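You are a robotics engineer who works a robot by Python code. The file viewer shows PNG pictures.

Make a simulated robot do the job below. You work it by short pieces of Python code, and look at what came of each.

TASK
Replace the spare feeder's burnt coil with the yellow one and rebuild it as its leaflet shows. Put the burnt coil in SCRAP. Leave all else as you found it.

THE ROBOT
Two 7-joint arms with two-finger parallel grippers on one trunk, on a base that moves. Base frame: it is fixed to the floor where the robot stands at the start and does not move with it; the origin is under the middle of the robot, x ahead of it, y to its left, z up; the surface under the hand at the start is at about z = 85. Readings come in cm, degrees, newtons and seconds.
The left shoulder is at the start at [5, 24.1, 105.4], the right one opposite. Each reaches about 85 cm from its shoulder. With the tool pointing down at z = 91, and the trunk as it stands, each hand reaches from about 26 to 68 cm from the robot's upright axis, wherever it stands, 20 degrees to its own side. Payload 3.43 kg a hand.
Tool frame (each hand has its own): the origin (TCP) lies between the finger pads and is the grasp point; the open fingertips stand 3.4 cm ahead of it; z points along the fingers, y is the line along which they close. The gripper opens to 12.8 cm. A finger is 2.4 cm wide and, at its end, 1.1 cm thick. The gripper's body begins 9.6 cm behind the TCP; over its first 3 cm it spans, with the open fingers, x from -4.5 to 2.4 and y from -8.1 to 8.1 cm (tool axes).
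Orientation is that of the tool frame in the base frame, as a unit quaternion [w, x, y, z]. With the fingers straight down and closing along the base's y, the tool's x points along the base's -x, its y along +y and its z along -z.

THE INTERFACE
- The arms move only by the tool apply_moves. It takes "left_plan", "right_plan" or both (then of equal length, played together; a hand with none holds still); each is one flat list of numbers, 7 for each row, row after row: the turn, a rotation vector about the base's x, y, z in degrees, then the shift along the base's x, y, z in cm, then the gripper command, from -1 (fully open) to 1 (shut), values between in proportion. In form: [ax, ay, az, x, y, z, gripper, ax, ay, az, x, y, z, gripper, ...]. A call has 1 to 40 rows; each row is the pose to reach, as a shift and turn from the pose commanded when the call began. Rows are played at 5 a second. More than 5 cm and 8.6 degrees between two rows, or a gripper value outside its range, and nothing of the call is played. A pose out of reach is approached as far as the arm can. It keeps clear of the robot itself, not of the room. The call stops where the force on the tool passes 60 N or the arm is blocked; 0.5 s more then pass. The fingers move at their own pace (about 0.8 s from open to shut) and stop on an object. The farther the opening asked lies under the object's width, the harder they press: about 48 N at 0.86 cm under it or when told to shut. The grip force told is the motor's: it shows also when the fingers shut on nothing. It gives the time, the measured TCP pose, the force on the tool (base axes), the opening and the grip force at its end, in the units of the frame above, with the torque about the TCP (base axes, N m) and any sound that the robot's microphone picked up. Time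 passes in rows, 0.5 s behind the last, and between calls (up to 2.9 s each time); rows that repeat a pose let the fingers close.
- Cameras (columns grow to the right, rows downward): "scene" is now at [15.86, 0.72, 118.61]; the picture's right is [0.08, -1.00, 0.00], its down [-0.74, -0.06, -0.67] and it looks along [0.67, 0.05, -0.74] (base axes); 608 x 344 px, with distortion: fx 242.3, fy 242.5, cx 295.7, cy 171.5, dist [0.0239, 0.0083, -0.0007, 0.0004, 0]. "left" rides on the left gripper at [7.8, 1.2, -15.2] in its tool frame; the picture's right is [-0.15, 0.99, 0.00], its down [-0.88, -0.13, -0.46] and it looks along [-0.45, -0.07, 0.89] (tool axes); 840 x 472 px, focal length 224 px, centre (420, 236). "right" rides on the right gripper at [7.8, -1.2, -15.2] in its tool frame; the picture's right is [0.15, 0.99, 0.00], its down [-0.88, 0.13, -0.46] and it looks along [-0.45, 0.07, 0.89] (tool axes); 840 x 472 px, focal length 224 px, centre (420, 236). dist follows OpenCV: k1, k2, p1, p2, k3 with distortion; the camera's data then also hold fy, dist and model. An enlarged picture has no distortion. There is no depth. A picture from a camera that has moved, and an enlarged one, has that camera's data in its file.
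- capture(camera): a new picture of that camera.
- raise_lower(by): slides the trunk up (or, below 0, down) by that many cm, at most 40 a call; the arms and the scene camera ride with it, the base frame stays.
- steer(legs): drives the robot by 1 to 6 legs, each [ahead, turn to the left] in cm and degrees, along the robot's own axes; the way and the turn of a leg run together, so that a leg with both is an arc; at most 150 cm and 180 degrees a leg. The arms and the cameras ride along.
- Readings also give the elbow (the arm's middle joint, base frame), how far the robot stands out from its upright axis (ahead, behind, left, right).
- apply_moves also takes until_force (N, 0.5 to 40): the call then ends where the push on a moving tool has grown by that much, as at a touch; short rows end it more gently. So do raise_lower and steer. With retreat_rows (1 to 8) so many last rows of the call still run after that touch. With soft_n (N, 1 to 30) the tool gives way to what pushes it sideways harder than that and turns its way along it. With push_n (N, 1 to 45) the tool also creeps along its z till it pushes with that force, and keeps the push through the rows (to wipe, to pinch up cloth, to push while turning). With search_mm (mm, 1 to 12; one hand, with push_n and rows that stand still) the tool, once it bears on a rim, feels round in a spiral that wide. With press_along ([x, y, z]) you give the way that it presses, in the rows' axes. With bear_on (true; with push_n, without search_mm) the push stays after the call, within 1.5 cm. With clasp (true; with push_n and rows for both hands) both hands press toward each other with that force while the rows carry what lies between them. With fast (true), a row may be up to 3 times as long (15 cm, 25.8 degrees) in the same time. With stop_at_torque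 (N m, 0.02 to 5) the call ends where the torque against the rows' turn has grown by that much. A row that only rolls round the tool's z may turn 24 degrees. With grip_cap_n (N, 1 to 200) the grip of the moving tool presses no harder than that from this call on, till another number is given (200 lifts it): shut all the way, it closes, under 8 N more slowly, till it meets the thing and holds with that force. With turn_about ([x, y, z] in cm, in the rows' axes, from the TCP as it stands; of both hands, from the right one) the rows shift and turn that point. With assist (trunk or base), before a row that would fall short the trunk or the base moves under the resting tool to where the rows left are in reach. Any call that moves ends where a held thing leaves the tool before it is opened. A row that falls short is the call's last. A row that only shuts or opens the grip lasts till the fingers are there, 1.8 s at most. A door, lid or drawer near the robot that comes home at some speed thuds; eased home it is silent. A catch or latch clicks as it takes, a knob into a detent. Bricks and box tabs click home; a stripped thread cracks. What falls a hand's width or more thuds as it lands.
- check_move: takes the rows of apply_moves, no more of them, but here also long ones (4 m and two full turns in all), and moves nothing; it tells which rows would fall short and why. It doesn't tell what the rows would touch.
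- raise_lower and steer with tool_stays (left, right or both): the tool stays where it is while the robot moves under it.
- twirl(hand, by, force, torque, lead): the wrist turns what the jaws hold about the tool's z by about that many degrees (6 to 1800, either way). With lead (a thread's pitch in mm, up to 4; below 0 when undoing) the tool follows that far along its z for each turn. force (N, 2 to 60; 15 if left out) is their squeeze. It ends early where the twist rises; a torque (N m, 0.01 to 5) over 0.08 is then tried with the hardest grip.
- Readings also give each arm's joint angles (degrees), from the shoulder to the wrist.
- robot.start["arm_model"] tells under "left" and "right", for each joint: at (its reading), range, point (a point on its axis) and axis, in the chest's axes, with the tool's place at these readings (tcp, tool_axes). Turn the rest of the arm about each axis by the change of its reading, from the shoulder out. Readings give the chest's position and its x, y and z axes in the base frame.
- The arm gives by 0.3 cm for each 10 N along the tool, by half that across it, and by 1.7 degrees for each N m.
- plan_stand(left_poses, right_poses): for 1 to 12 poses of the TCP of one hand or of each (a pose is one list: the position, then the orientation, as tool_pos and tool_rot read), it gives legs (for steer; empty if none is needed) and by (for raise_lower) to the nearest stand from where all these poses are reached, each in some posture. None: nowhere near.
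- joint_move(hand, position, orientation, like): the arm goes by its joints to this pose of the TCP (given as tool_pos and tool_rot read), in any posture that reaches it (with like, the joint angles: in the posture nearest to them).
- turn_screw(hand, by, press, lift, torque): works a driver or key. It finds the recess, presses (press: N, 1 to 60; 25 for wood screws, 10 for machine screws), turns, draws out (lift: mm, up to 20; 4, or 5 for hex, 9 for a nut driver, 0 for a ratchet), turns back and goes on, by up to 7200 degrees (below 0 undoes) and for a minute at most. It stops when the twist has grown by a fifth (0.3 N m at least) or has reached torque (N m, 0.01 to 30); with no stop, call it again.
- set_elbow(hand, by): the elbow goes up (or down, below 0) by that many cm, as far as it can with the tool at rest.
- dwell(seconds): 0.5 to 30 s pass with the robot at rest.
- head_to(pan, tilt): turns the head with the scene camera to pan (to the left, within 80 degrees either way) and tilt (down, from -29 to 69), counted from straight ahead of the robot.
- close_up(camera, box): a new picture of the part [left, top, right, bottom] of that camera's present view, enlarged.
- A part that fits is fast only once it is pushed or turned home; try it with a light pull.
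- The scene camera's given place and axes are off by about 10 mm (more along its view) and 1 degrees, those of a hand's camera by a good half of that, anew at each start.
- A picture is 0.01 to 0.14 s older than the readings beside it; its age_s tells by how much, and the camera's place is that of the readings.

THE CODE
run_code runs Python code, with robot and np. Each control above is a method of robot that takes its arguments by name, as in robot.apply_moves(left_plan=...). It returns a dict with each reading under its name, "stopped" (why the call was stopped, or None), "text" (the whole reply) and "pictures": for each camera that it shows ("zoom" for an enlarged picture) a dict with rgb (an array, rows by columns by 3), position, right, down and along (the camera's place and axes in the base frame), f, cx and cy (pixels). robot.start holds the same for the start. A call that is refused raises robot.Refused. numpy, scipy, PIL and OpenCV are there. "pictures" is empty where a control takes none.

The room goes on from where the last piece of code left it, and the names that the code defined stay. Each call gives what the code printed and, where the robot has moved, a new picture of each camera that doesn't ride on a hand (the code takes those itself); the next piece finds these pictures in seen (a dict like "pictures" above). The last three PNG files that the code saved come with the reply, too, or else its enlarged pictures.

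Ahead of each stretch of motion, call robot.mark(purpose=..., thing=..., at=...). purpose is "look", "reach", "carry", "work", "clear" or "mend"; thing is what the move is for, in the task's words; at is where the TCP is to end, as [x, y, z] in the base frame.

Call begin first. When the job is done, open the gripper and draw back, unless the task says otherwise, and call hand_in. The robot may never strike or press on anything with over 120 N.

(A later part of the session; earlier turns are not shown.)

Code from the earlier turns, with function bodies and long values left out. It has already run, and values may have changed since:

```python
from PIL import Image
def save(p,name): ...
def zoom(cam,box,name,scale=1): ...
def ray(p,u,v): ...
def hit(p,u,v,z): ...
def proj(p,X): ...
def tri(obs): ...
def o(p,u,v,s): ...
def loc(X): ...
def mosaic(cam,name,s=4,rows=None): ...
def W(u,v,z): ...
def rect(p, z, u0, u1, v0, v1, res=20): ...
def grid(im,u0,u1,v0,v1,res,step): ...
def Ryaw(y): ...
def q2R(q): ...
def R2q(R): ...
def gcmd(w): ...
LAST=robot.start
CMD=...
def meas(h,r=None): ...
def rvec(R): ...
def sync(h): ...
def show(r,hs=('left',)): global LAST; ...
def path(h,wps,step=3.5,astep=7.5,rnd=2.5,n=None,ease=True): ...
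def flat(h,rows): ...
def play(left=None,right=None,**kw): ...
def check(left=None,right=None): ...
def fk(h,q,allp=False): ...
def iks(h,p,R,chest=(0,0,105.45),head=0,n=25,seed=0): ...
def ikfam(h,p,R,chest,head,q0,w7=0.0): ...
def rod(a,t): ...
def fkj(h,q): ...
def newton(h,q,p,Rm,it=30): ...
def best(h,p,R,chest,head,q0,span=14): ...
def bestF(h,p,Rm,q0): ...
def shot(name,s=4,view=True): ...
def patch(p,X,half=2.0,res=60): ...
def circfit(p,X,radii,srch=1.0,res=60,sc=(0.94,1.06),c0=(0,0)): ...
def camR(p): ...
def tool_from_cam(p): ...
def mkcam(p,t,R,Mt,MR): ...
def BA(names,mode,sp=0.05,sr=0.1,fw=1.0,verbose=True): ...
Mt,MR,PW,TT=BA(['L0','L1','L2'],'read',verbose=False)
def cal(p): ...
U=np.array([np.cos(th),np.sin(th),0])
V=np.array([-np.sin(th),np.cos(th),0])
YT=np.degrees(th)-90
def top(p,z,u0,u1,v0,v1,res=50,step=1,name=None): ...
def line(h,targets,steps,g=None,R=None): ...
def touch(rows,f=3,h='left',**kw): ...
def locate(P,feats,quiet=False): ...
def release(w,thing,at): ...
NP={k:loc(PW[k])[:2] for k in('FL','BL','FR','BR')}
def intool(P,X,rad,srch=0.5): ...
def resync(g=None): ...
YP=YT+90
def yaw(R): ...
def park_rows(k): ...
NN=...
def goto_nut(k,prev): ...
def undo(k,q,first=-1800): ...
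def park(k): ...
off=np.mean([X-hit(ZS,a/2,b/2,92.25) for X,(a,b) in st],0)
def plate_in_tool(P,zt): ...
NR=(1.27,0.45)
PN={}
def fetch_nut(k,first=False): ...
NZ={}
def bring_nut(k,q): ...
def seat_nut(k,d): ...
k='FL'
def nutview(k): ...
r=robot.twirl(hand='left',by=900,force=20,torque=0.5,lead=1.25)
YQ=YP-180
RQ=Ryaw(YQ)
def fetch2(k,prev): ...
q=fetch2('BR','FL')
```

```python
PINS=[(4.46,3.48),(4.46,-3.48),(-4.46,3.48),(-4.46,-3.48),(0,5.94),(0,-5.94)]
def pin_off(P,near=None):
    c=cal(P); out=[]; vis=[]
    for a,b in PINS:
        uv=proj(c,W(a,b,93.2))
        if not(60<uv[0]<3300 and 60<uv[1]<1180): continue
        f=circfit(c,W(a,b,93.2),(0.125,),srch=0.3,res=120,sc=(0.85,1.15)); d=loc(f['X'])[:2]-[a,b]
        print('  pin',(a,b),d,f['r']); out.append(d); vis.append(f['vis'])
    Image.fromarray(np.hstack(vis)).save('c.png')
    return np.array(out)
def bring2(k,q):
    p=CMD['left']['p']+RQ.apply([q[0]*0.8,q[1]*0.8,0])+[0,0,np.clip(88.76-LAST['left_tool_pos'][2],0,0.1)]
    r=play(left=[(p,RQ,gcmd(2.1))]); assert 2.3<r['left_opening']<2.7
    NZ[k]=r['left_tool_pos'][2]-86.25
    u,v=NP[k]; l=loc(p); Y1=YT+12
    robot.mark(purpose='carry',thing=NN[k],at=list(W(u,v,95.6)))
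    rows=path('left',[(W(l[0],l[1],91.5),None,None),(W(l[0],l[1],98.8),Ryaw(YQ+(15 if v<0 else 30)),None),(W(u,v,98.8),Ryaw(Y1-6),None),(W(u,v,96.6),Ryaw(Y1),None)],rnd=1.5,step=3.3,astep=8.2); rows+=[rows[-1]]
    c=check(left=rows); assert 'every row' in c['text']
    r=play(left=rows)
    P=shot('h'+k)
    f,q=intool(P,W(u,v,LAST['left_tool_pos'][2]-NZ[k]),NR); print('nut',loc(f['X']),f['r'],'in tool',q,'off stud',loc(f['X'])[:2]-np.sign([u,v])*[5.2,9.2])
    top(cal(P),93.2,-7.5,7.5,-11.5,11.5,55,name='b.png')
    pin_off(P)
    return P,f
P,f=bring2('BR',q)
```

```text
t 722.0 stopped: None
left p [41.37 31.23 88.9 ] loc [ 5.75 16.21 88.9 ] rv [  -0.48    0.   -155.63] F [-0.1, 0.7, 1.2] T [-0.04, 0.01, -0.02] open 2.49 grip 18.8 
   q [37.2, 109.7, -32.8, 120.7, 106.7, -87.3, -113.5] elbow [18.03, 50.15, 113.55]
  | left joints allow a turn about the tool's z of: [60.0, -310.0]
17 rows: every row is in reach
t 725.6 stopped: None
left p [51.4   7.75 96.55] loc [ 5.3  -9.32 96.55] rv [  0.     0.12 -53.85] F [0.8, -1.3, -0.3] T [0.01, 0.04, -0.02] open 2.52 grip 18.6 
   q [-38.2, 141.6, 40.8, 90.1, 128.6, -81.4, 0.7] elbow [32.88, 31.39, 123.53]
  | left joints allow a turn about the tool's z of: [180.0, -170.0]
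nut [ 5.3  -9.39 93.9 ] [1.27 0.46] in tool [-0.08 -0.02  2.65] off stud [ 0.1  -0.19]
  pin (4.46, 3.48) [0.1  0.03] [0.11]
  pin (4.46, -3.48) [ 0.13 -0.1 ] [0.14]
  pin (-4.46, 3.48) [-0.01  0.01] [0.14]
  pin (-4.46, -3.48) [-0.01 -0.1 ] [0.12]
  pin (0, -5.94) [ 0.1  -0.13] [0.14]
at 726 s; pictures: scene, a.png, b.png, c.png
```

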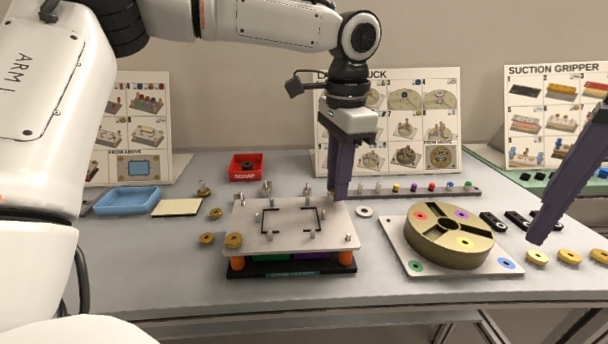

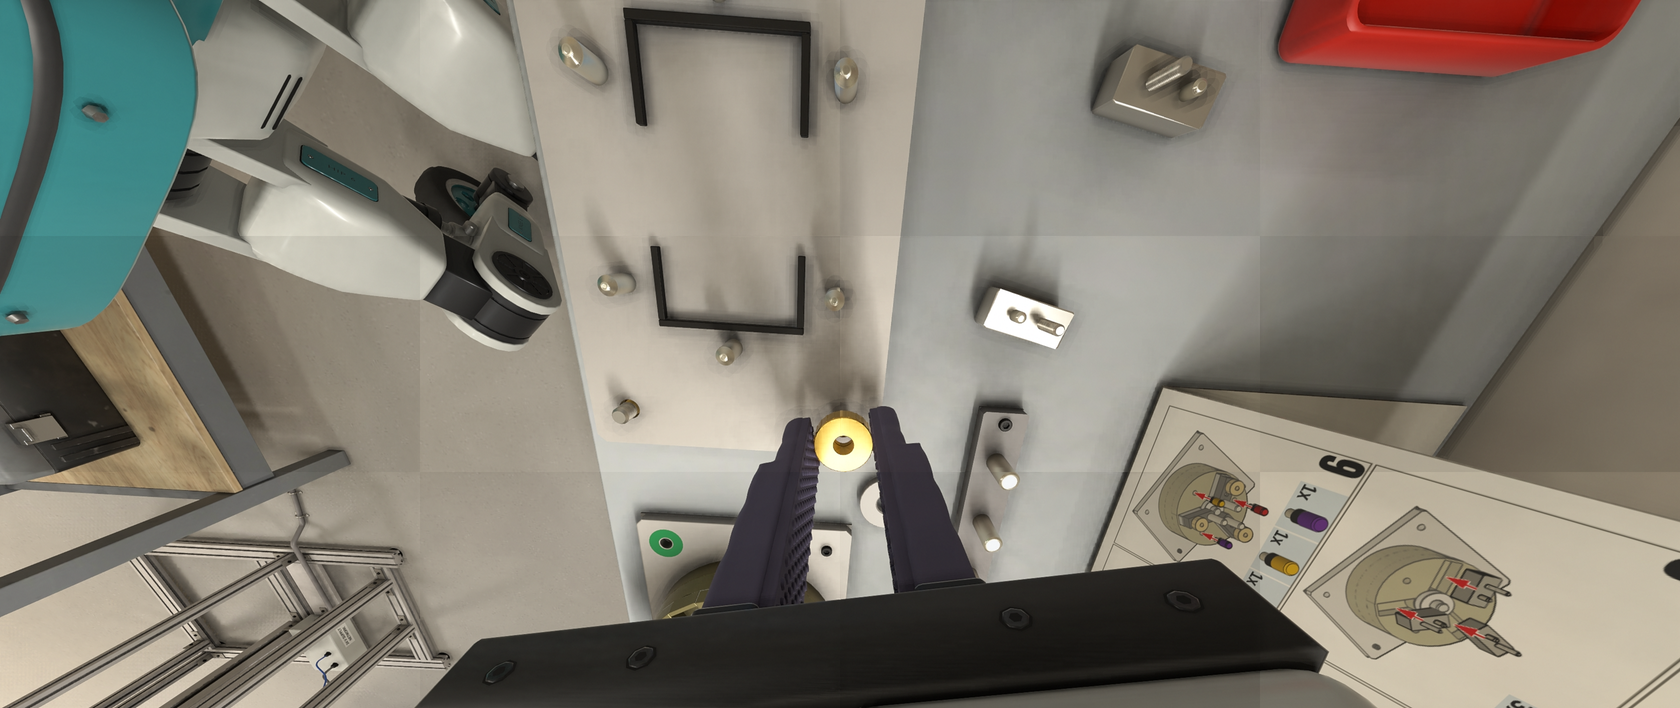

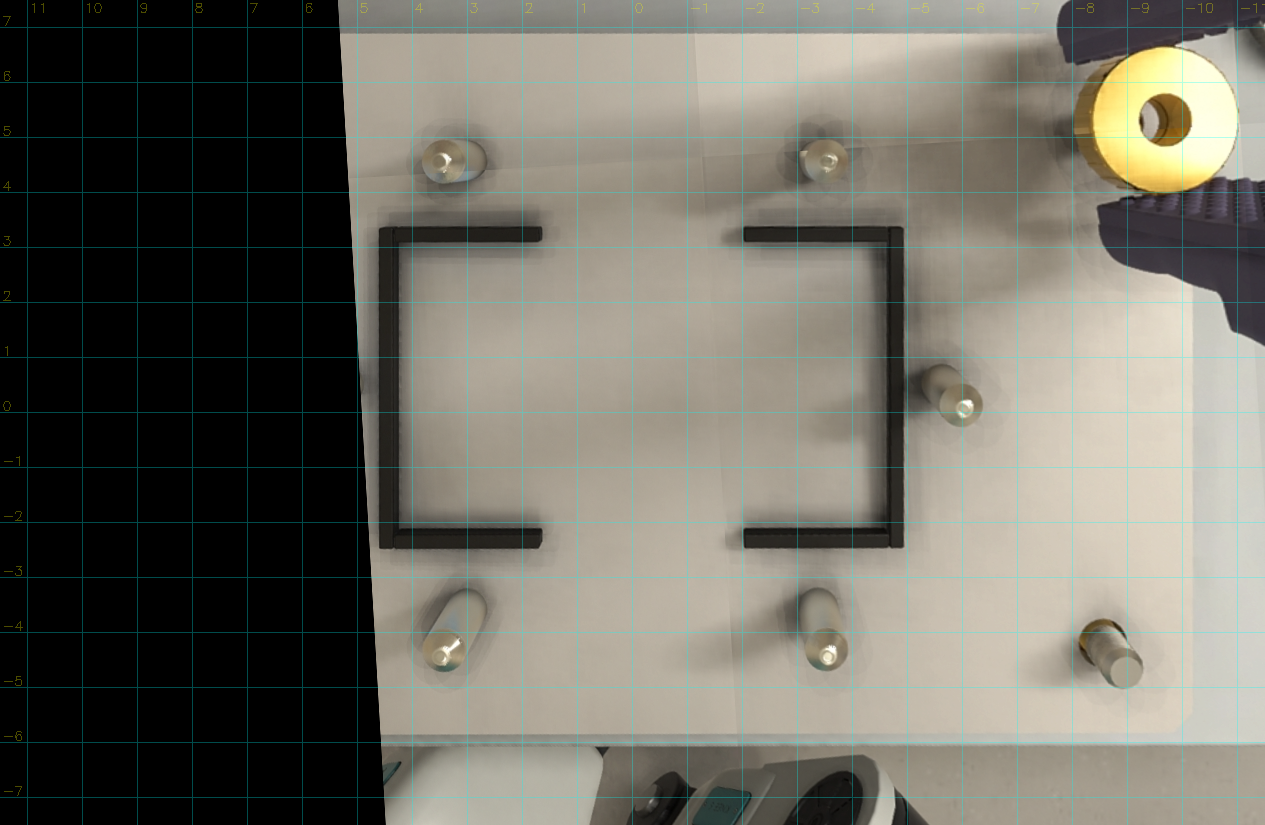

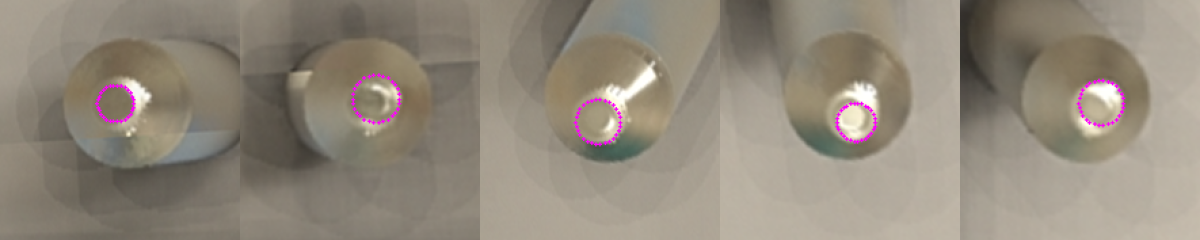

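```python
NZ['BR']=2.52
seat_nut('BR',(0.02,0.05))
```

```text
t 728.5 stopped: stopped in row 12 (left hand): the force on the tool changed by as much as was asked; the commanded pose now lies on the row's line, as far along as the tool got
left p [51.29  7.84 95.64] loc [ 5.24 -9.19 95.64] rv [  0.     0.24 -53.85] F [-0.8, -0.9, 0.6] T [-0.02, 0.02, -0.02] open 2.52 grip 19.1 
   q [-43.0, 138.0, 47.9, 91.0, 123.1, -84.1, 3.8] elbow [33.39, 32.29, 121.2]
  | left joints allow a turn about the tool's z of: [180.0, -170.0]
  | stopped in row 12 (left hand): the force on the tool changed by as much as was asked; the commanded pose now lies on the row's line, as far along as the tool got
nut top z 93.12
at 728 s; pictures: scene, a.png, b.png
```

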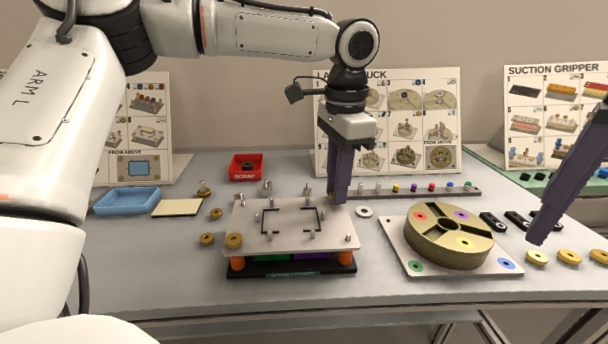

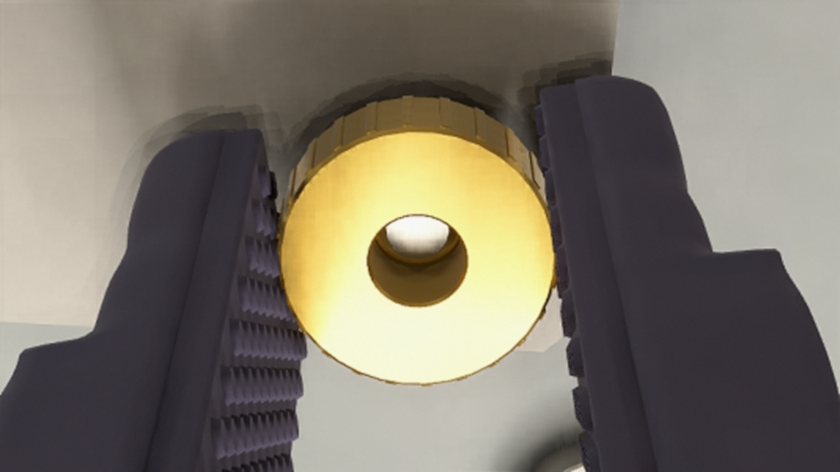

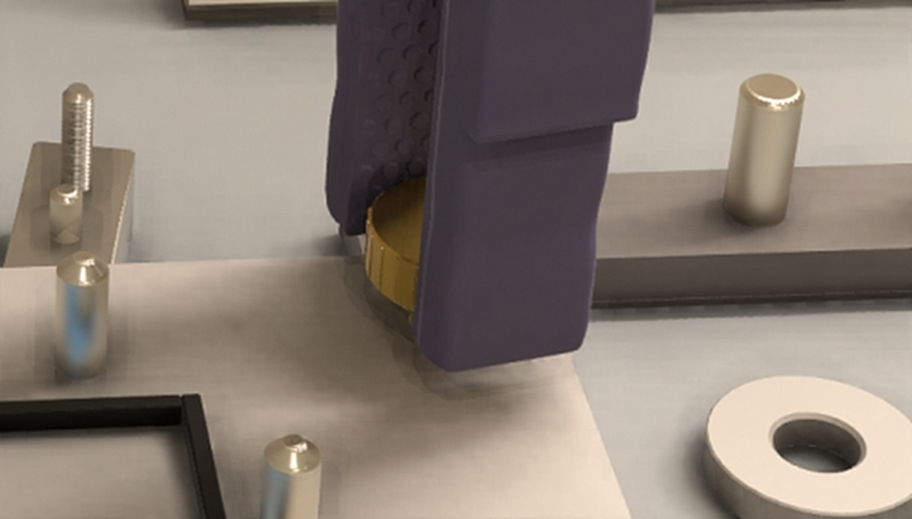

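```python
def doup(k):
    robot.mark(purpose='work',thing=NN[k],at=list(W(*NP[k],95.05)))
    tot=0
    for i in range(2):
        r=robot.twirl(hand='left',by=1800 if i==0 else 800,force=20,torque=0.5,lead=1.25); show(r); tot+=r['fingers rolled']
        if r['stopped'] or r['left_tool_pos'][2]<94.95: break
    print('total',tot); nutview(k); return r
r=doup('BR')
```

```text
t 787.0 stopped: None
left p [51.32  7.88 95.24] loc [ 5.28 -9.17 95.24] rv [  0.3    0.91 145.56] F [-0.3, 0.0, 0.4] T [-0.01, 0.01, 0.0] open 3.89 grip 0.1 
   q [-49.9, 134.1, 58.3, 91.0, 117.2, -88.9, -154.0] elbow [35.07, 33.34, 118.63]
  | fingers rolled: 1060.0
  | strokes: 7
t 839.7 stopped: the twist at the wrist rose to the torque asked for
left p [51.32  7.73 95.1 ] loc [ 5.22 -9.3  95.1 ] rv [   0.     -0.15 -136.31] F [-0.1, 0.0, -0.3] T [0.03, 0.0, 0.01] open 3.92 grip 0.0 
   q [-43.8, 137.5, 48.5, 91.6, 122.3, -83.8, -78.1] elbow [33.92, 32.06, 120.89]
  | fingers rolled: 425.0
  | strokes: 6
  | stopped: the twist at the wrist rose to the torque asked for
total 1485.0
at 840 s; pictures: scene, a.png, b.png
```

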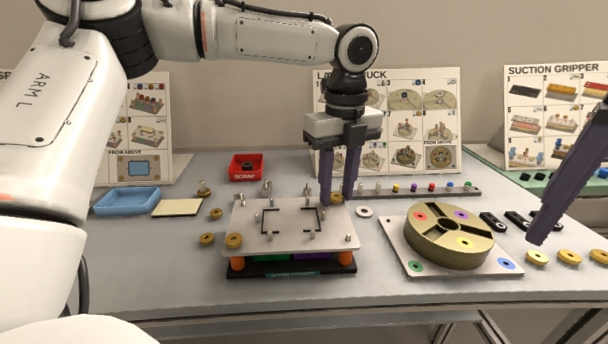

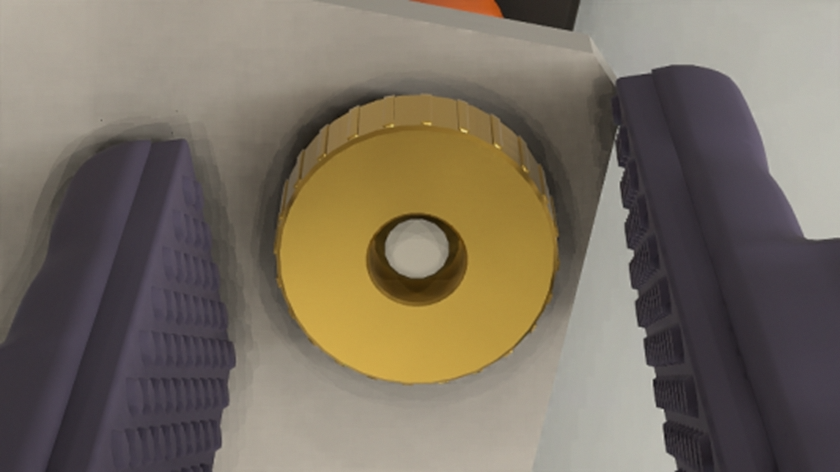

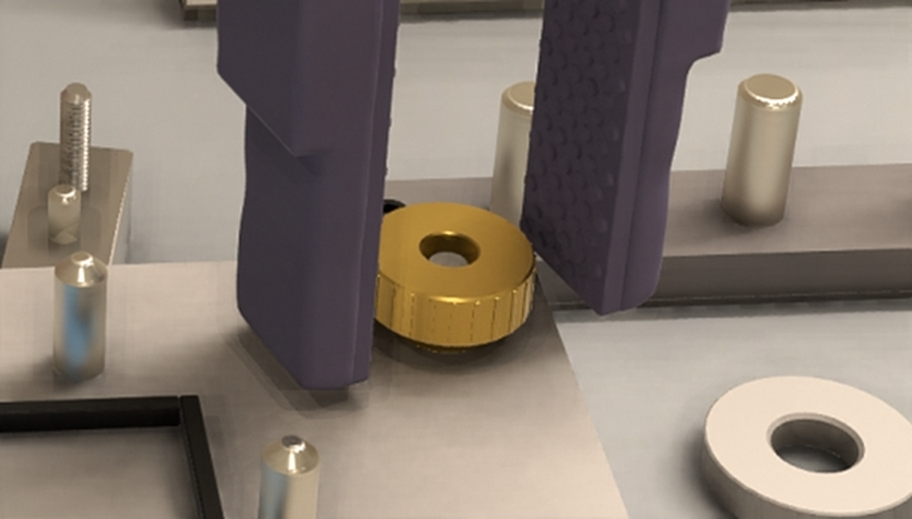

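```python
q=fetch2('FR','BR')
assert abs(q[0])<0.35 and abs(q[1])<0.35
P,f=bring2('FR',q)
```

```text
15 rows: every row is in reach
t 843.9 stopped: None
left p [37.72 29.92 88.72] loc [ 1.88 16.51 88.72] rv [  -0.32    0.32 -155.87] F [0.5, 0.6, -0.2] T [-0.01, -0.05, 0.01] open 3.92 grip 0.0 
   q [47.3, 111.0, -39.6, 128.8, 107.0, -88.9, -108.7] elbow [15.88, 50.43, 112.36]
  | left joints allow a turn about the tool's z of: [60.0, -300.0]
[ 1.85 16.49 86.25] [1.26 0.45] in tool [-0.03  0.03  2.47]
t 845.0 stopped: None
left p [37.72 29.91 88.77] loc [ 1.88 16.5  88.77] rv [  -0.32    0.16 -155.87] F [0.2, 0.3, -0.4] T [0.01, 0.0, -0.04] open 2.54 grip 19.2 
   q [47.4, 111.0, -39.5, 128.8, 107.1, -89.0, -108.7] elbow [15.88, 50.43, 112.36]
  | left joints allow a turn about the tool's z of: [60.0, -300.0]
17 rows: every row is in reach
t 848.6 stopped: None
left p [41.69  3.63 96.68] loc [-5.24 -9.11 96.68] rv [ -0.12   0.   -54.26] F [1.0, 0.5, -0.1] T [0.01, 0.03, 0.02] open 2.54 grip 18.8 
   q [-35.1, 141.2, 49.5, 107.5, 128.6, -79.8, 19.0] elbow [31.67, 31.33, 124.07]
  | left joints allow a turn about the tool's z of: [200.0, -150.0]
nut [-5.25 -9.14 94.16] [1.26 0.46] in tool [-0.03 -0.01  2.52] off stud [-0.05  0.06]
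  pin (4.46, 3.48) [0.1  0.05] [0.11]
  pin (4.46, -3.48) [ 0.06 -0.08] [0.13]
  pin (-4.46, 3.48) [0.05 0.05] [0.11]
  pin (-4.46, -3.48) [ 0.07 -0.05] [0.15]
  pin (0, -5.94) [ 0.08 -0.09] [0.13]
at 849 s; pictures: scene, a.png, b.png, c.png
```

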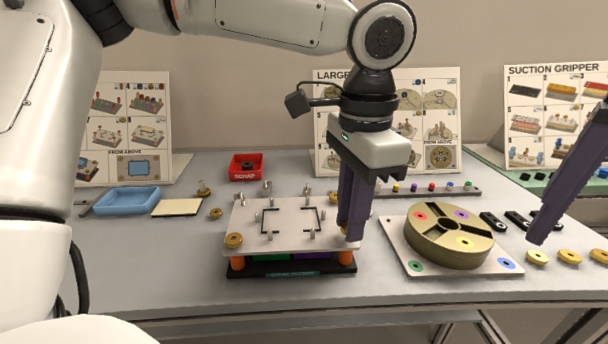

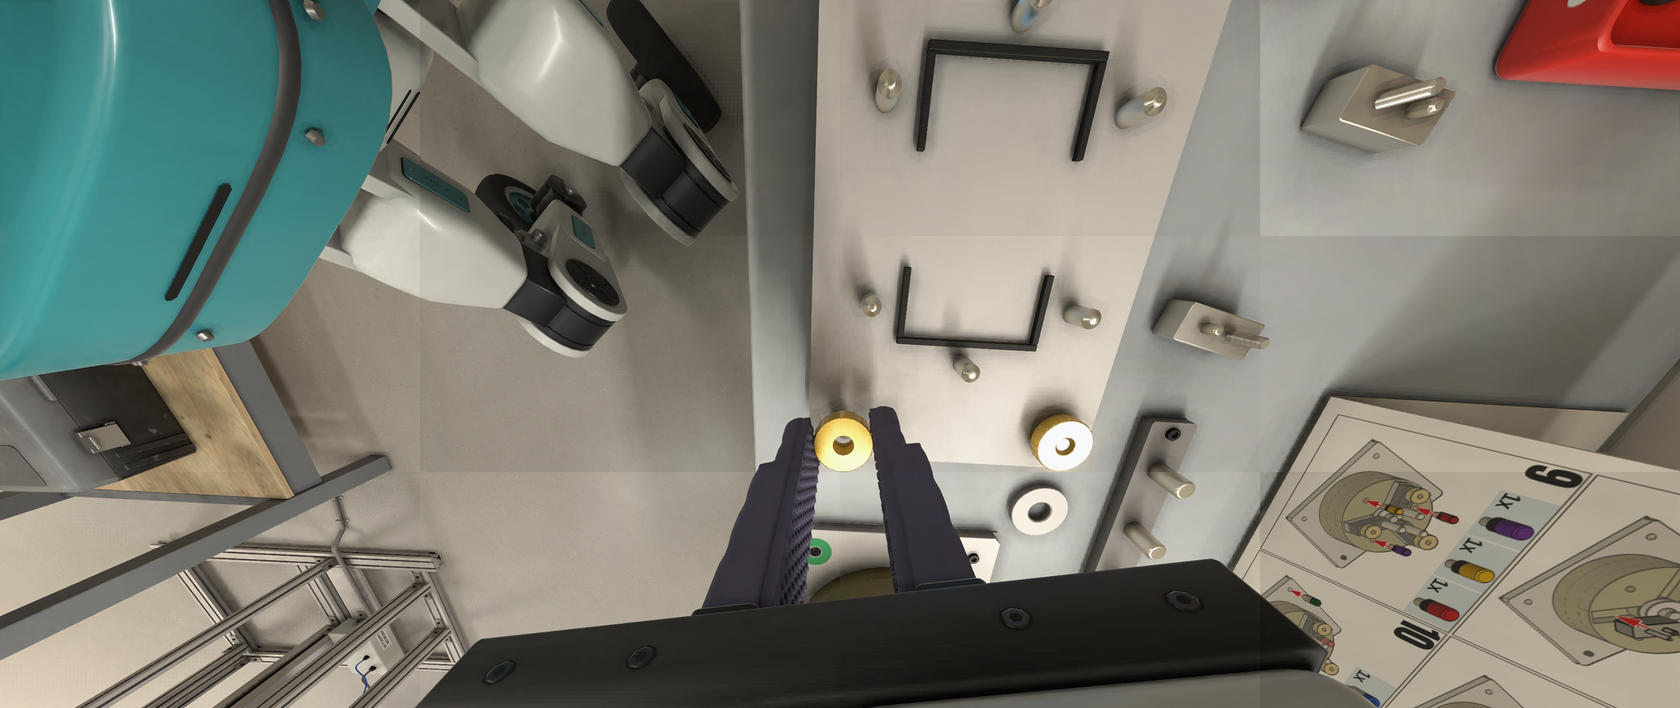

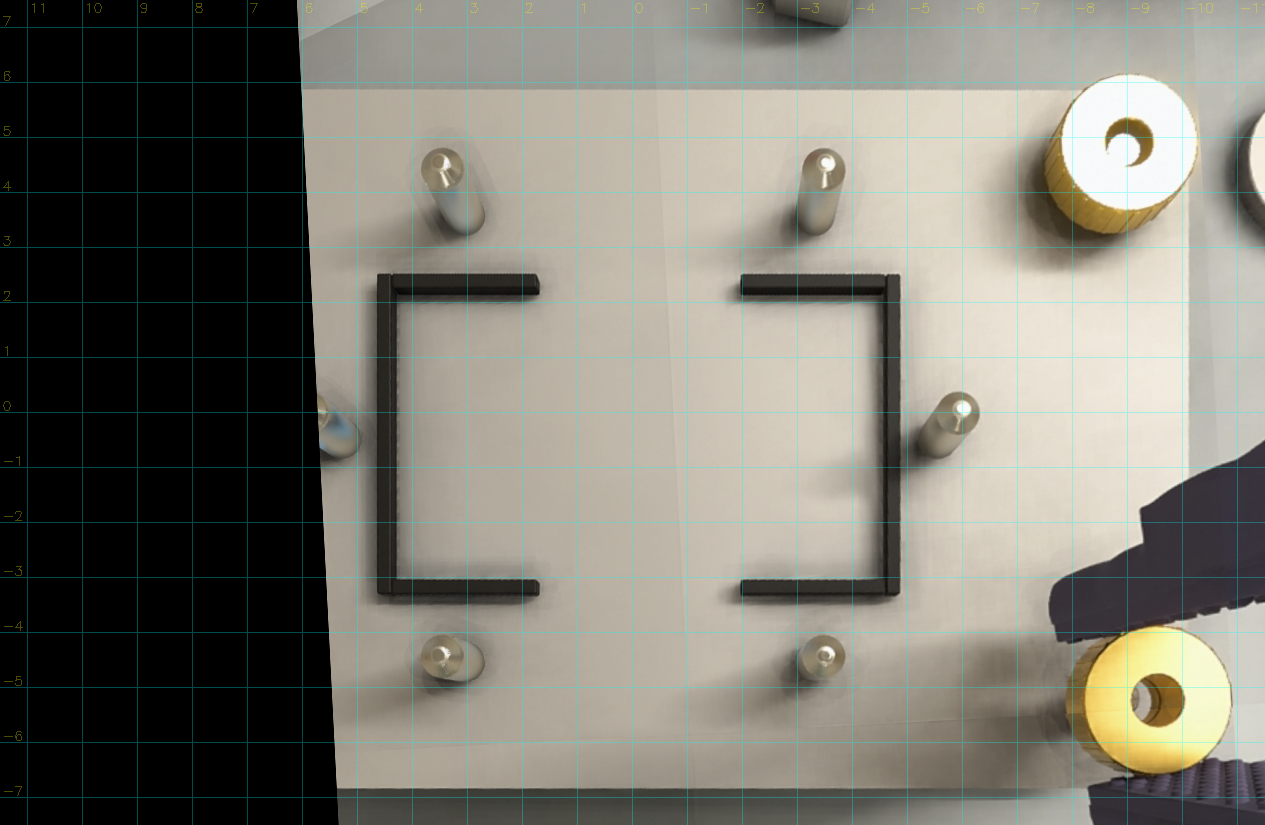

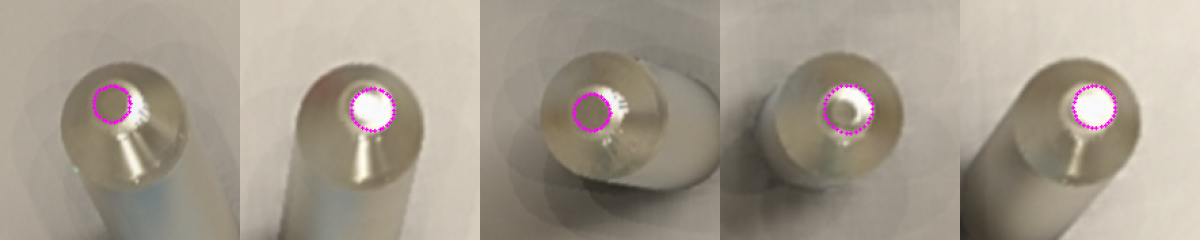

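```python
seat_nut('FR',(0.09,-0.10))
```

```text
t 851.5 stopped: stopped in row 12 (left hand): the force on the tool changed by as much as was asked; the commanded pose now lies on the row's line, as far along as the tool got
left p [41.84  3.47 95.71] loc [-5.17 -9.32 95.71] rv [ -0.12   0.   -54.26] F [-0.2, 0.2, 0.0] T [0.03, 0.03, -0.03] open 2.54 grip 19.2 
   q [-38.7, 139.6, 52.4, 108.3, 125.5, -80.3, 20.9] elbow [32.42, 31.84, 123.3]
  | left joints allow a turn about the tool's z of: [200.0, -150.0]
  | stopped in row 12 (left hand): the force on the tool changed by as much as was asked; the commanded pose now lies on the row's line, as far along as the tool got
nut top z 93.19
at 852 s; pictures: scene, a.png, b.png
```

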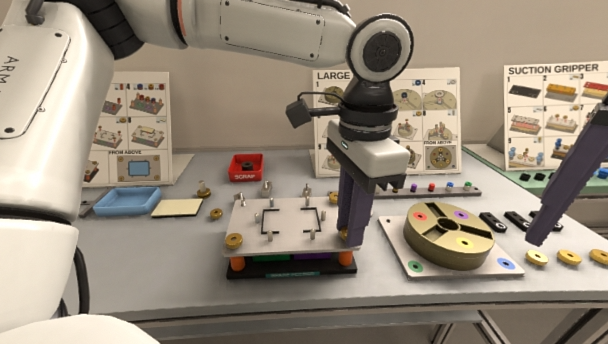

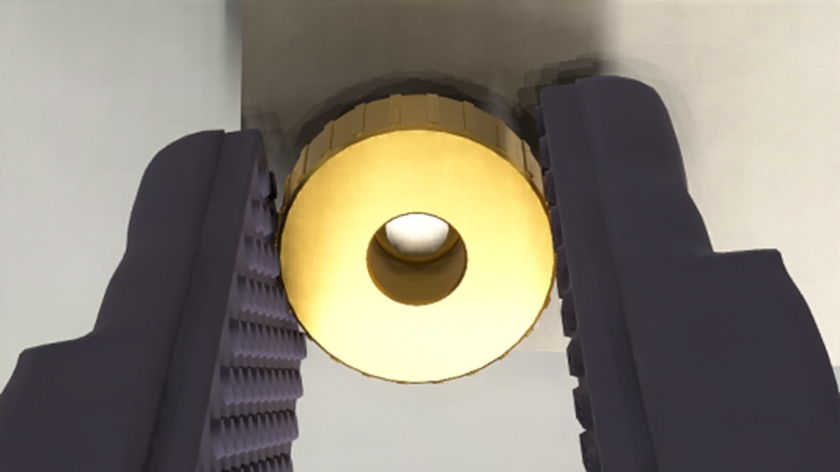

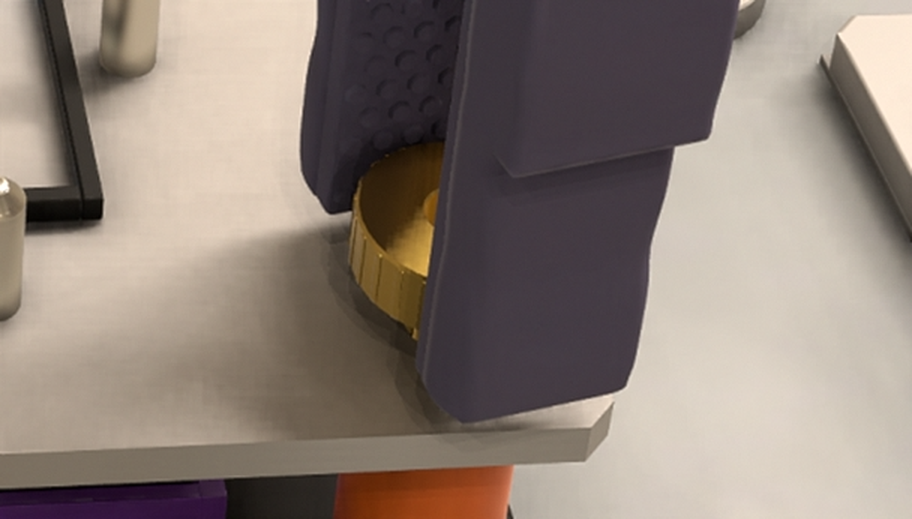

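```python
r=doup('FR')
```

```text
t 910.9 stopped: None
left p [41.76  3.46 95.16] loc [-5.25 -9.29 95.16] rv [ -0.    -0.71 125.49] F [0.4, -0.2, -0.2] T [0.02, -0.01, -0.03] open 3.94 grip 0.1 
   q [-46.6, 136.3, 62.6, 108.8, 119.6, -86.1, -154.9] elbow [34.41, 32.41, 120.06]
  | fingers rolled: 1080.0
  | strokes: 7
t 962.2 stopped: the twist at the wrist rose to the torque asked for
left p [41.7   3.56 95.15] loc [-5.26 -9.18 95.15] rv [   0.29    0.29 -132.46] F [0.2, -0.2, 0.5] T [0.02, 0.0, 0.0] open 3.94 grip 0.1 
   q [-38.7, 139.8, 51.9, 108.9, 124.9, -79.7, -56.8] elbow [32.84, 31.72, 123.13]
  | fingers rolled: 399.0
  | strokes: 6
  | stopped: the twist at the wrist rose to the torque asked for
total 1479.0
at 962 s; pictures: scene, a.png, b.png
```

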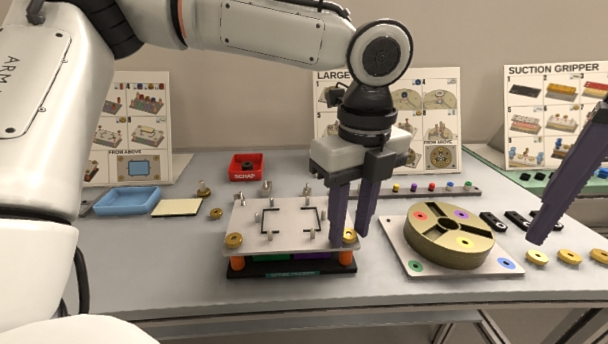

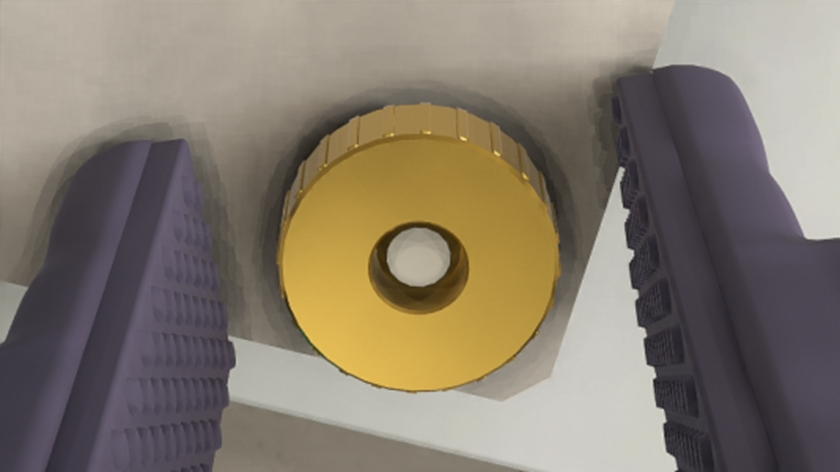

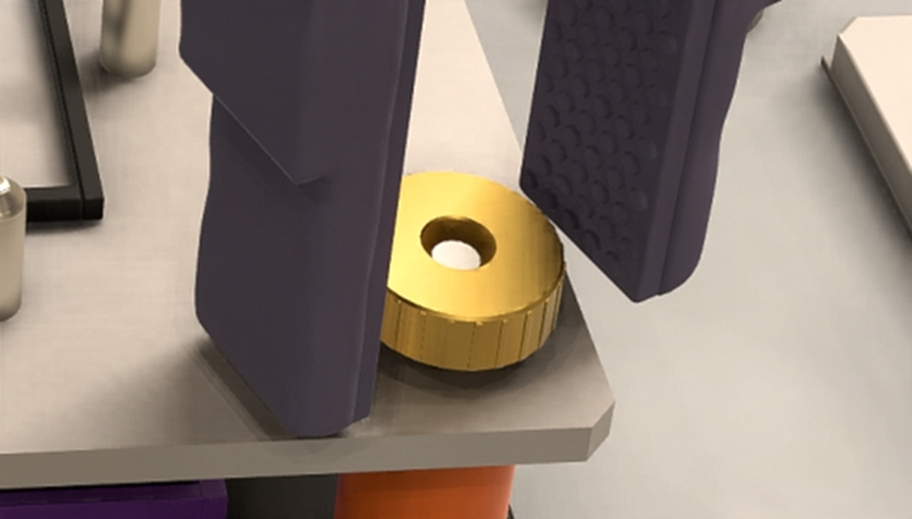

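```python
YQ=YT+5; RQ=Ryaw(YQ)
q=fetch2('BL','FR')
assert abs(q[0])<0.35 and abs(q[1])<0.35
k='BL'
p=CMD['left']['p']+RQ.apply([q[0]*0.8,q[1]*0.8,0])+[0,0,np.clip(88.76-LAST['left_tool_pos'][2],0,0.1)]
r=play(left=[(p,RQ,gcmd(2.1))]); assert 2.3<r['left_opening']<2.7
NZ[k]=r['left_tool_pos'][2]-86.25
u,v=NP[k]; l=loc(p)
robot.mark(purpose='carry',thing=NN[k],at=list(W(u,v,95.6)))
rows=path('left',[(W(l[0],l[1],98.4),None,None),(W(u,v,98.6),Ryaw(YT+25),None),(W(u,v,96.6),None,None)],rnd=1.5,step=3.3,astep=8.2); rows+=[rows[-1]]
c=check(left=rows); assert 'every row' in c['text']
r=play(left=rows)
P=shot('h'+k)
f,q=intool(P,W(u,v,LAST['left_tool_pos'][2]-NZ[k]),NR); print('nut',loc(f['X']),f['r'],'in tool',q,'off stud',loc(f['X'])[:2]-[5.2,9.2])
top(cal(P),93.2,-7.5,7.5,-11.5,11.5,55,name='b.png')
pin_off(P)
g=circfit(cal(P),PW['FL'],NR,srch=0.5); print('FL nut',loc(g['X']),g['r'])
```

```text
16 rows: every row is in reach
t 965.9 stopped: None
left p [44.59 32.95 88.79] loc [ 9.39 16.46 88.79] rv [  0.12   0.24 -60.83] F [0.9, 0.0, 0.3] T [-0.04, -0.02, 0.01] open 3.94 grip 0.0 
   q [35.7, 103.4, -29.2, 111.9, 102.7, -92.8, -22.7] elbow [19.98, 49.66, 110.35]
  | left joints allow a turn about the tool's z of: [150.0, -220.0]
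[ 9.28 16.41 86.25] [1.26 0.45] in tool [-0.06 -0.12  2.54]
t 966.7 stopped: None
left p [44.74 32.92 88.84] loc [ 9.51 16.38 88.84] rv [ -0.24  -0.24 -60.93] F [0.4, 0.6, -0.1] T [-0.03, -0.02, 0.02] open 2.49 grip 17.4 
   q [36.1, 104.0, -29.9, 112.1, 103.2, -92.0, -22.9] elbow [19.73, 50.08, 110.99]
  | left joints allow a turn about the tool's z of: [150.0, -220.0]
9 rows: every row is in reach
t 968.7 stopped: None
left p [44.   24.55 96.53] loc [ 5.42  9.04 96.53] rv [  0.12  -0.12 -40.86] F [-0.1, -0.4, 0.2] T [0.02, -0.02, 0.04] open 2.47 grip 18.9 
   q [2.3, 118.0, 9.4, 112.6, 120.1, -89.3, 6.5] elbow [21.82, 45.51, 119.59]
  | left joints allow a turn about the tool's z of: [180.0, -180.0]
nut [ 5.42  9.04 93.94] [1.26 0.46] in tool [-0.   -0.01  2.59] off stud [ 0.22 -0.16]
  pin (4.46, 3.48) [ 0.09 -0.25] [0.11]
  pin (-4.46, 3.48) [ 0.17 -0.03] [0.15]
  pin (0, 5.94) [ 0.18 -0.02] [0.13]
FL nut [-5.09  9.07 92.56] [1.26 0.46]
at 969 s; pictures: scene, a.png, b.png, c.png
```

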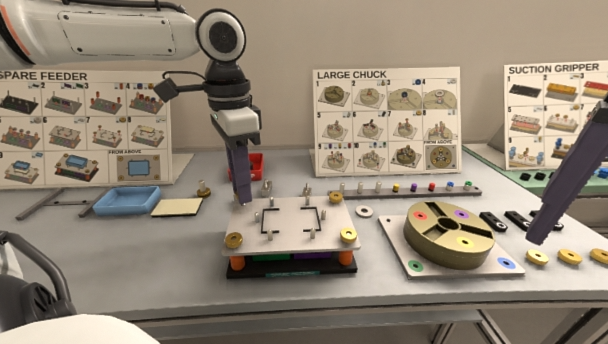

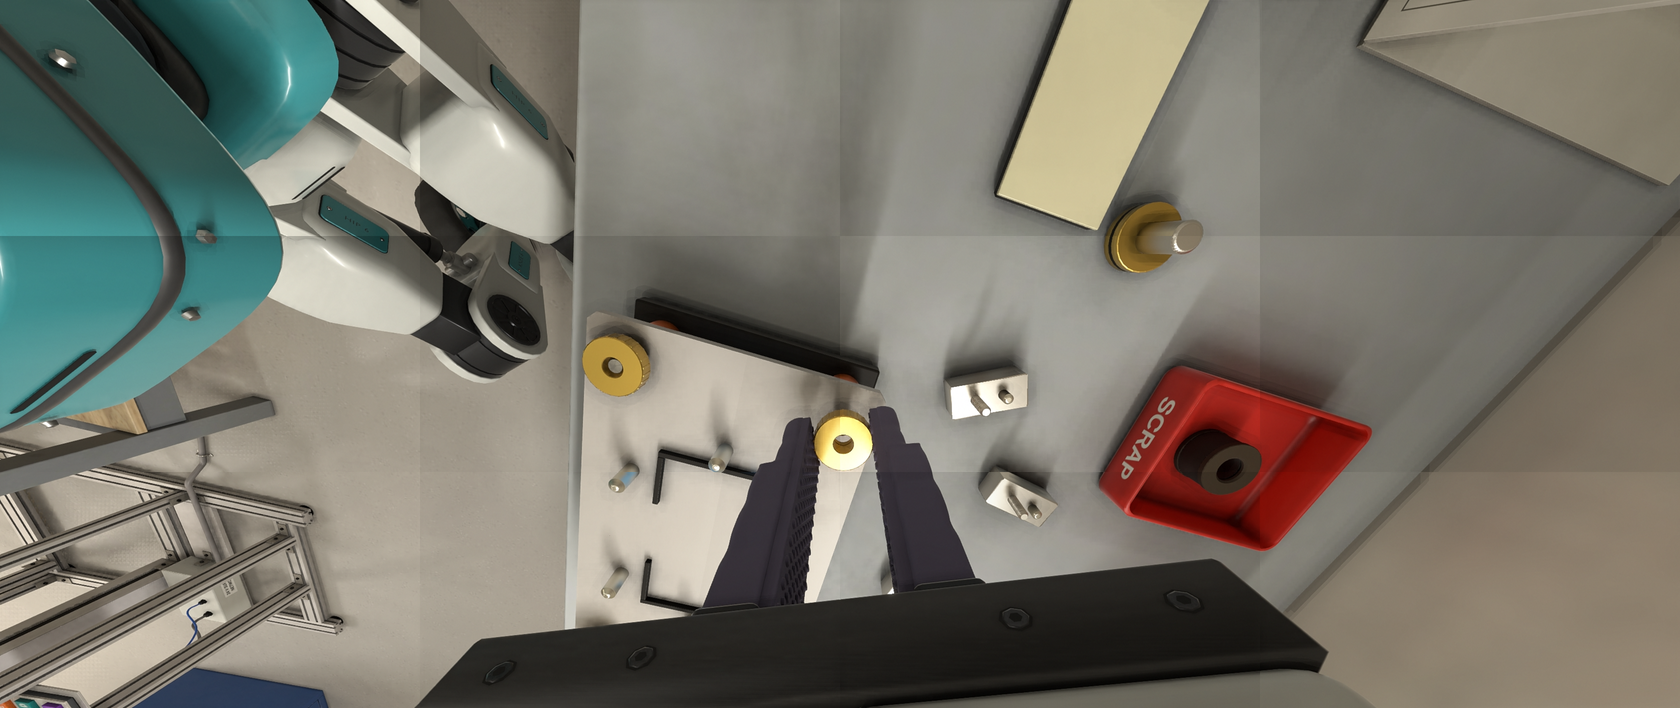

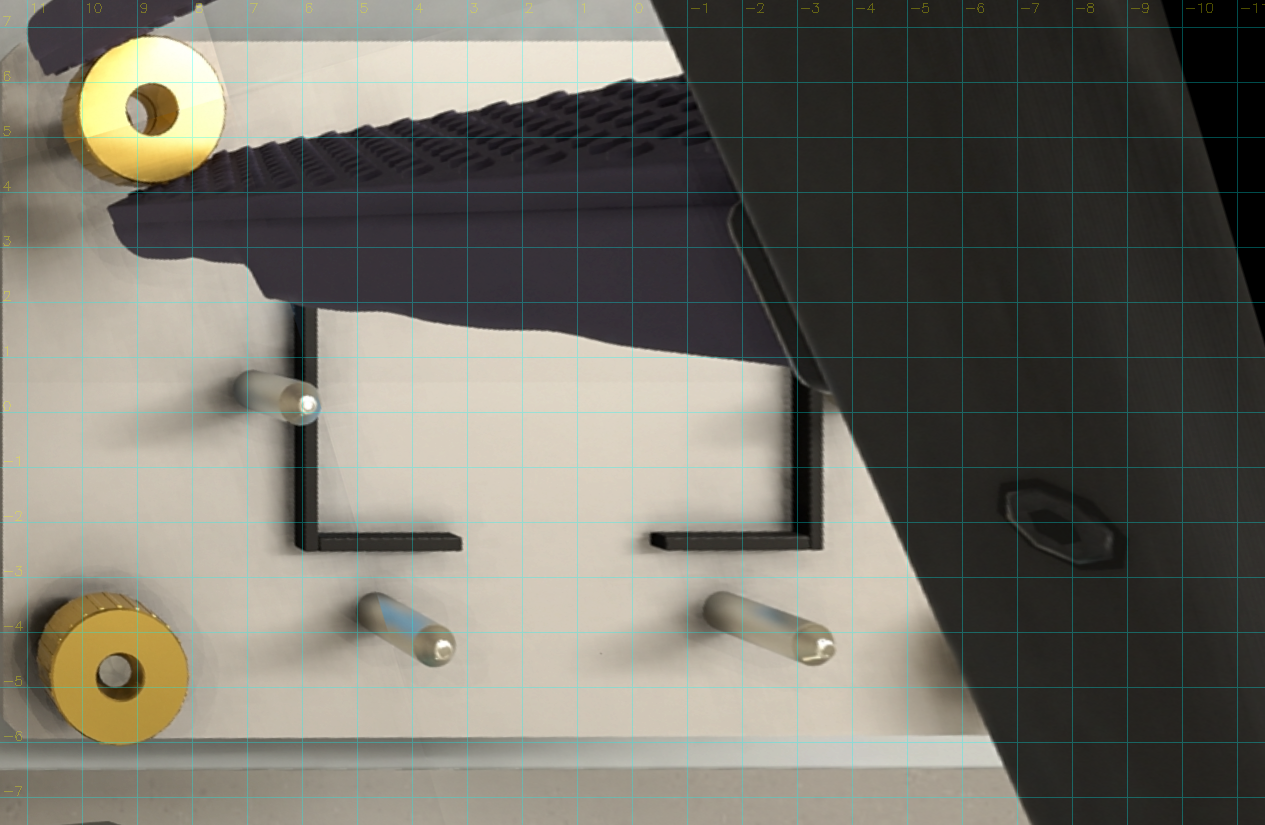

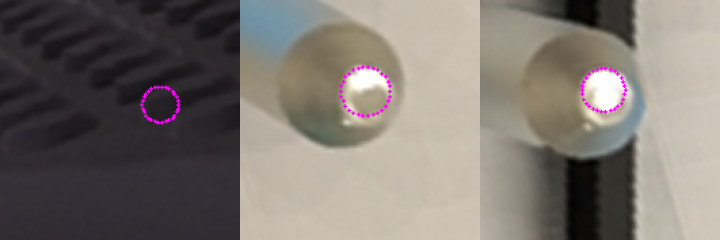

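```python
seat_nut('BL',(-0.06,0.08))
```

```text
t 970.9 stopped: stopped in row 8 (left hand): the force on the tool changed by as much as was asked; the commanded pose now lies on the row's line, as far along as the tool got
left p [43.83 24.76 95.93] loc [ 5.35  9.3  95.93] rv [  0.    -0.12 -40.86] F [0.2, 0.0, 0.5] T [0.0, -0.01, 0.01] open 2.47 grip 19.5 
   q [2.7, 117.1, 8.5, 113.3, 119.2, -88.8, 6.8] elbow [22.2, 45.65, 118.75]
  | left joints allow a turn about the tool's z of: [180.0, -180.0]
  | stopped in row 8 (left hand): the force on the tool changed by as much as was asked; the commanded pose now lies on the row's line, as far along as the tool got
nut top z 93.34
at 971 s; pictures: scene, a.png, b.png
```

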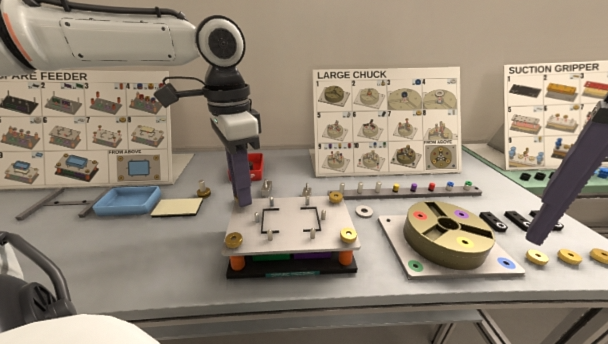

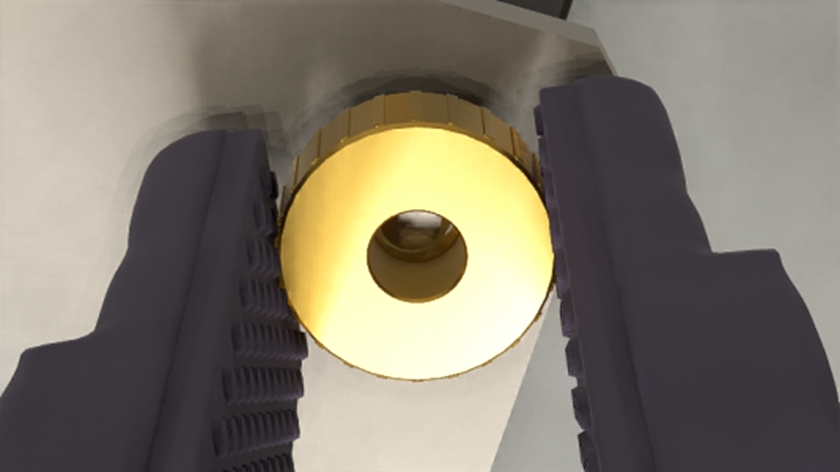

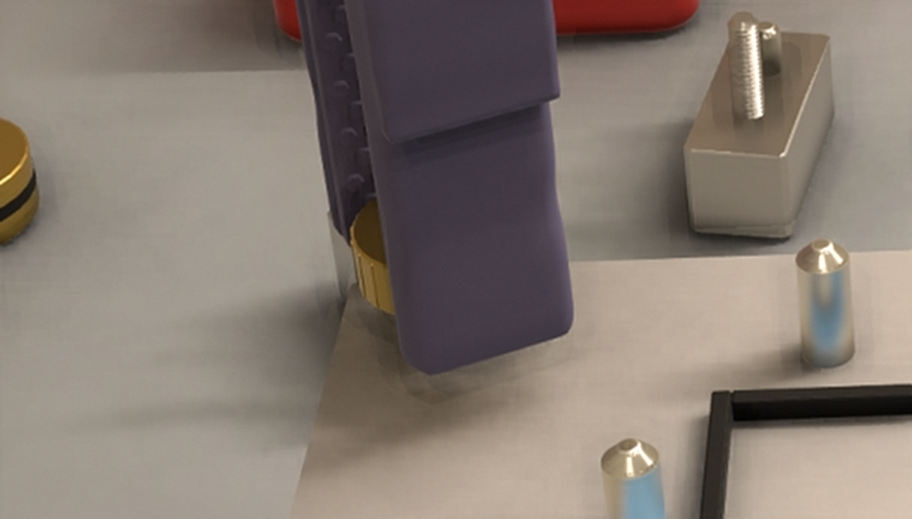

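```python
P=shot('sBL',view=False)
f,q=intool(P,W(5.2,9.2,LAST['left_tool_pos'][2]-2.55),NR); print('nut',loc(f['X']),f['r'],q)
pin_off(P)
g=circfit(cal(P),PW['FL'],NR,srch=0.5); print('FL nut',loc(g['X']),g['r'],loc(cal(P)['position']))
Image.fromarray(np.hstack([patch(cal(P),f['X'],0.8,300),patch(cal(P),W(5.3,9.2,92.25),0.8,300)])).save('a.png')
top(cal(P),91.3,2,9,6,13,110,name='b.png');
```

```text
nut [ 5.34  9.31 93.38] [1.26 0.46] [ 0.01 -0.01  2.55]
  pin (4.46, 3.48) [-0.03 -0.18] [0.08]
  pin (-4.46, 3.48) [0.11 0.06] [0.14]
  pin (0, 5.94) [0.12 0.09] [0.13]
FL nut [-5.17  9.19 92.56] [1.27 0.46] [  3.13  16.59 111.38]
at 971 s; pictures: c.png, a.png, b.png
```

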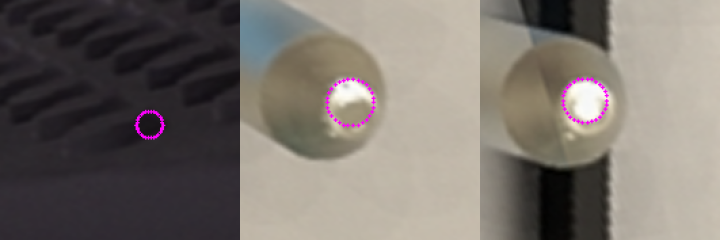

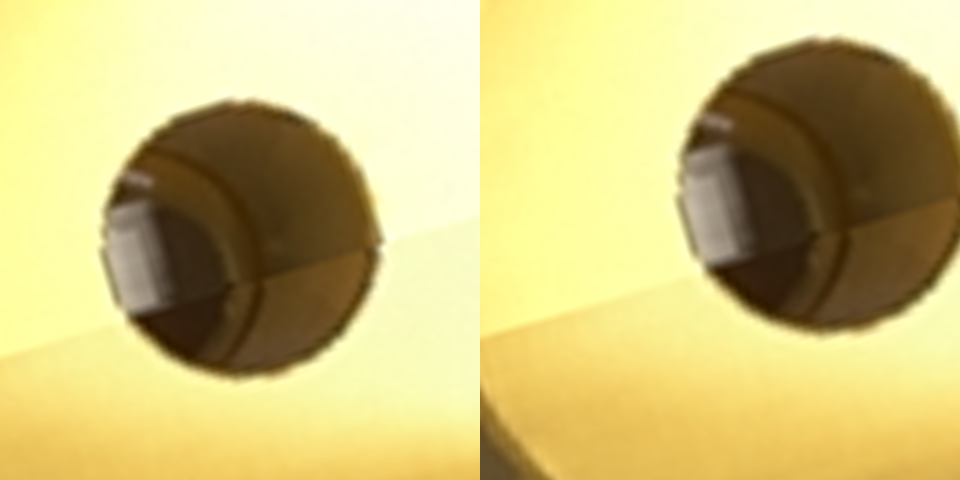

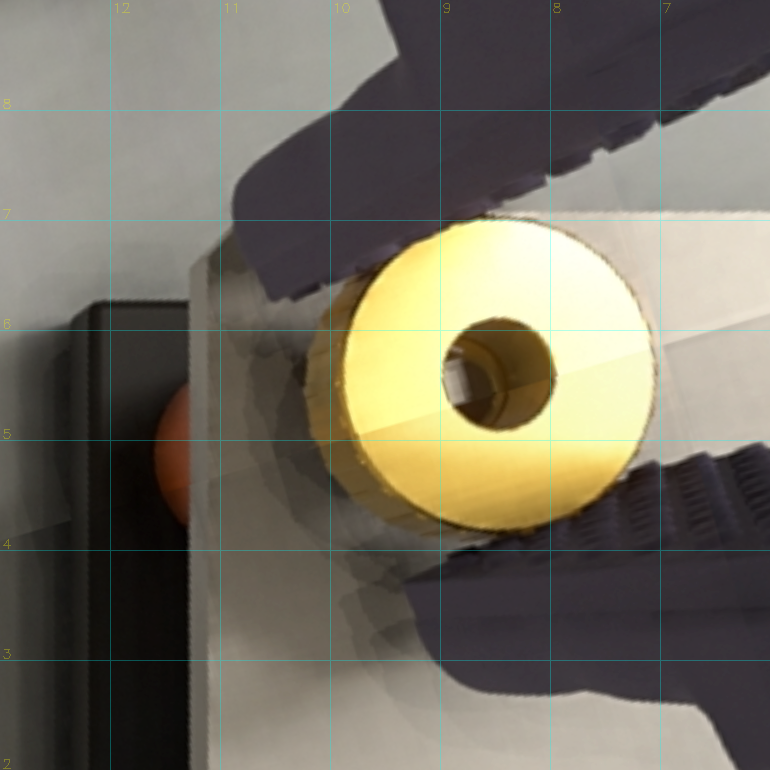

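```python
p=CMD['left']['p']-0.08*U-0.08*V
r=touch(line('left',[[p[0],p[1],p[2]+0.02],[p[0],p[1],95.1]],[0.07,0.08]),3.5)
print('nut top z',r['left_tool_pos'][2]-2.55); nutview('BL')
```

```text
t 972.9 stopped: stopped in row 8 (left hand): the force on the tool changed by as much as was asked; the commanded pose now lies on the row's line, as far along as the tool got
left p [43.88 24.61 95.66] loc [ 5.33  9.14 95.66] rv [  0.23   0.   -40.86] F [-0.4, 0.5, -0.6] T [0.03, -0.06, 0.04] open 2.46 grip 17.7 
   q [2.1, 117.4, 8.7, 113.4, 119.2, -88.6, 7.0] elbow [22.41, 45.71, 119.04]
  | left joints allow a turn about the tool's z of: [180.0, -180.0]
  | stopped in row 8 (left hand): the force on the tool changed by as much as was asked; the commanded pose now lies on the row's line, as far along as the tool got
nut top z 93.11
at 973 s; pictures: scene, a.png, b.png
```

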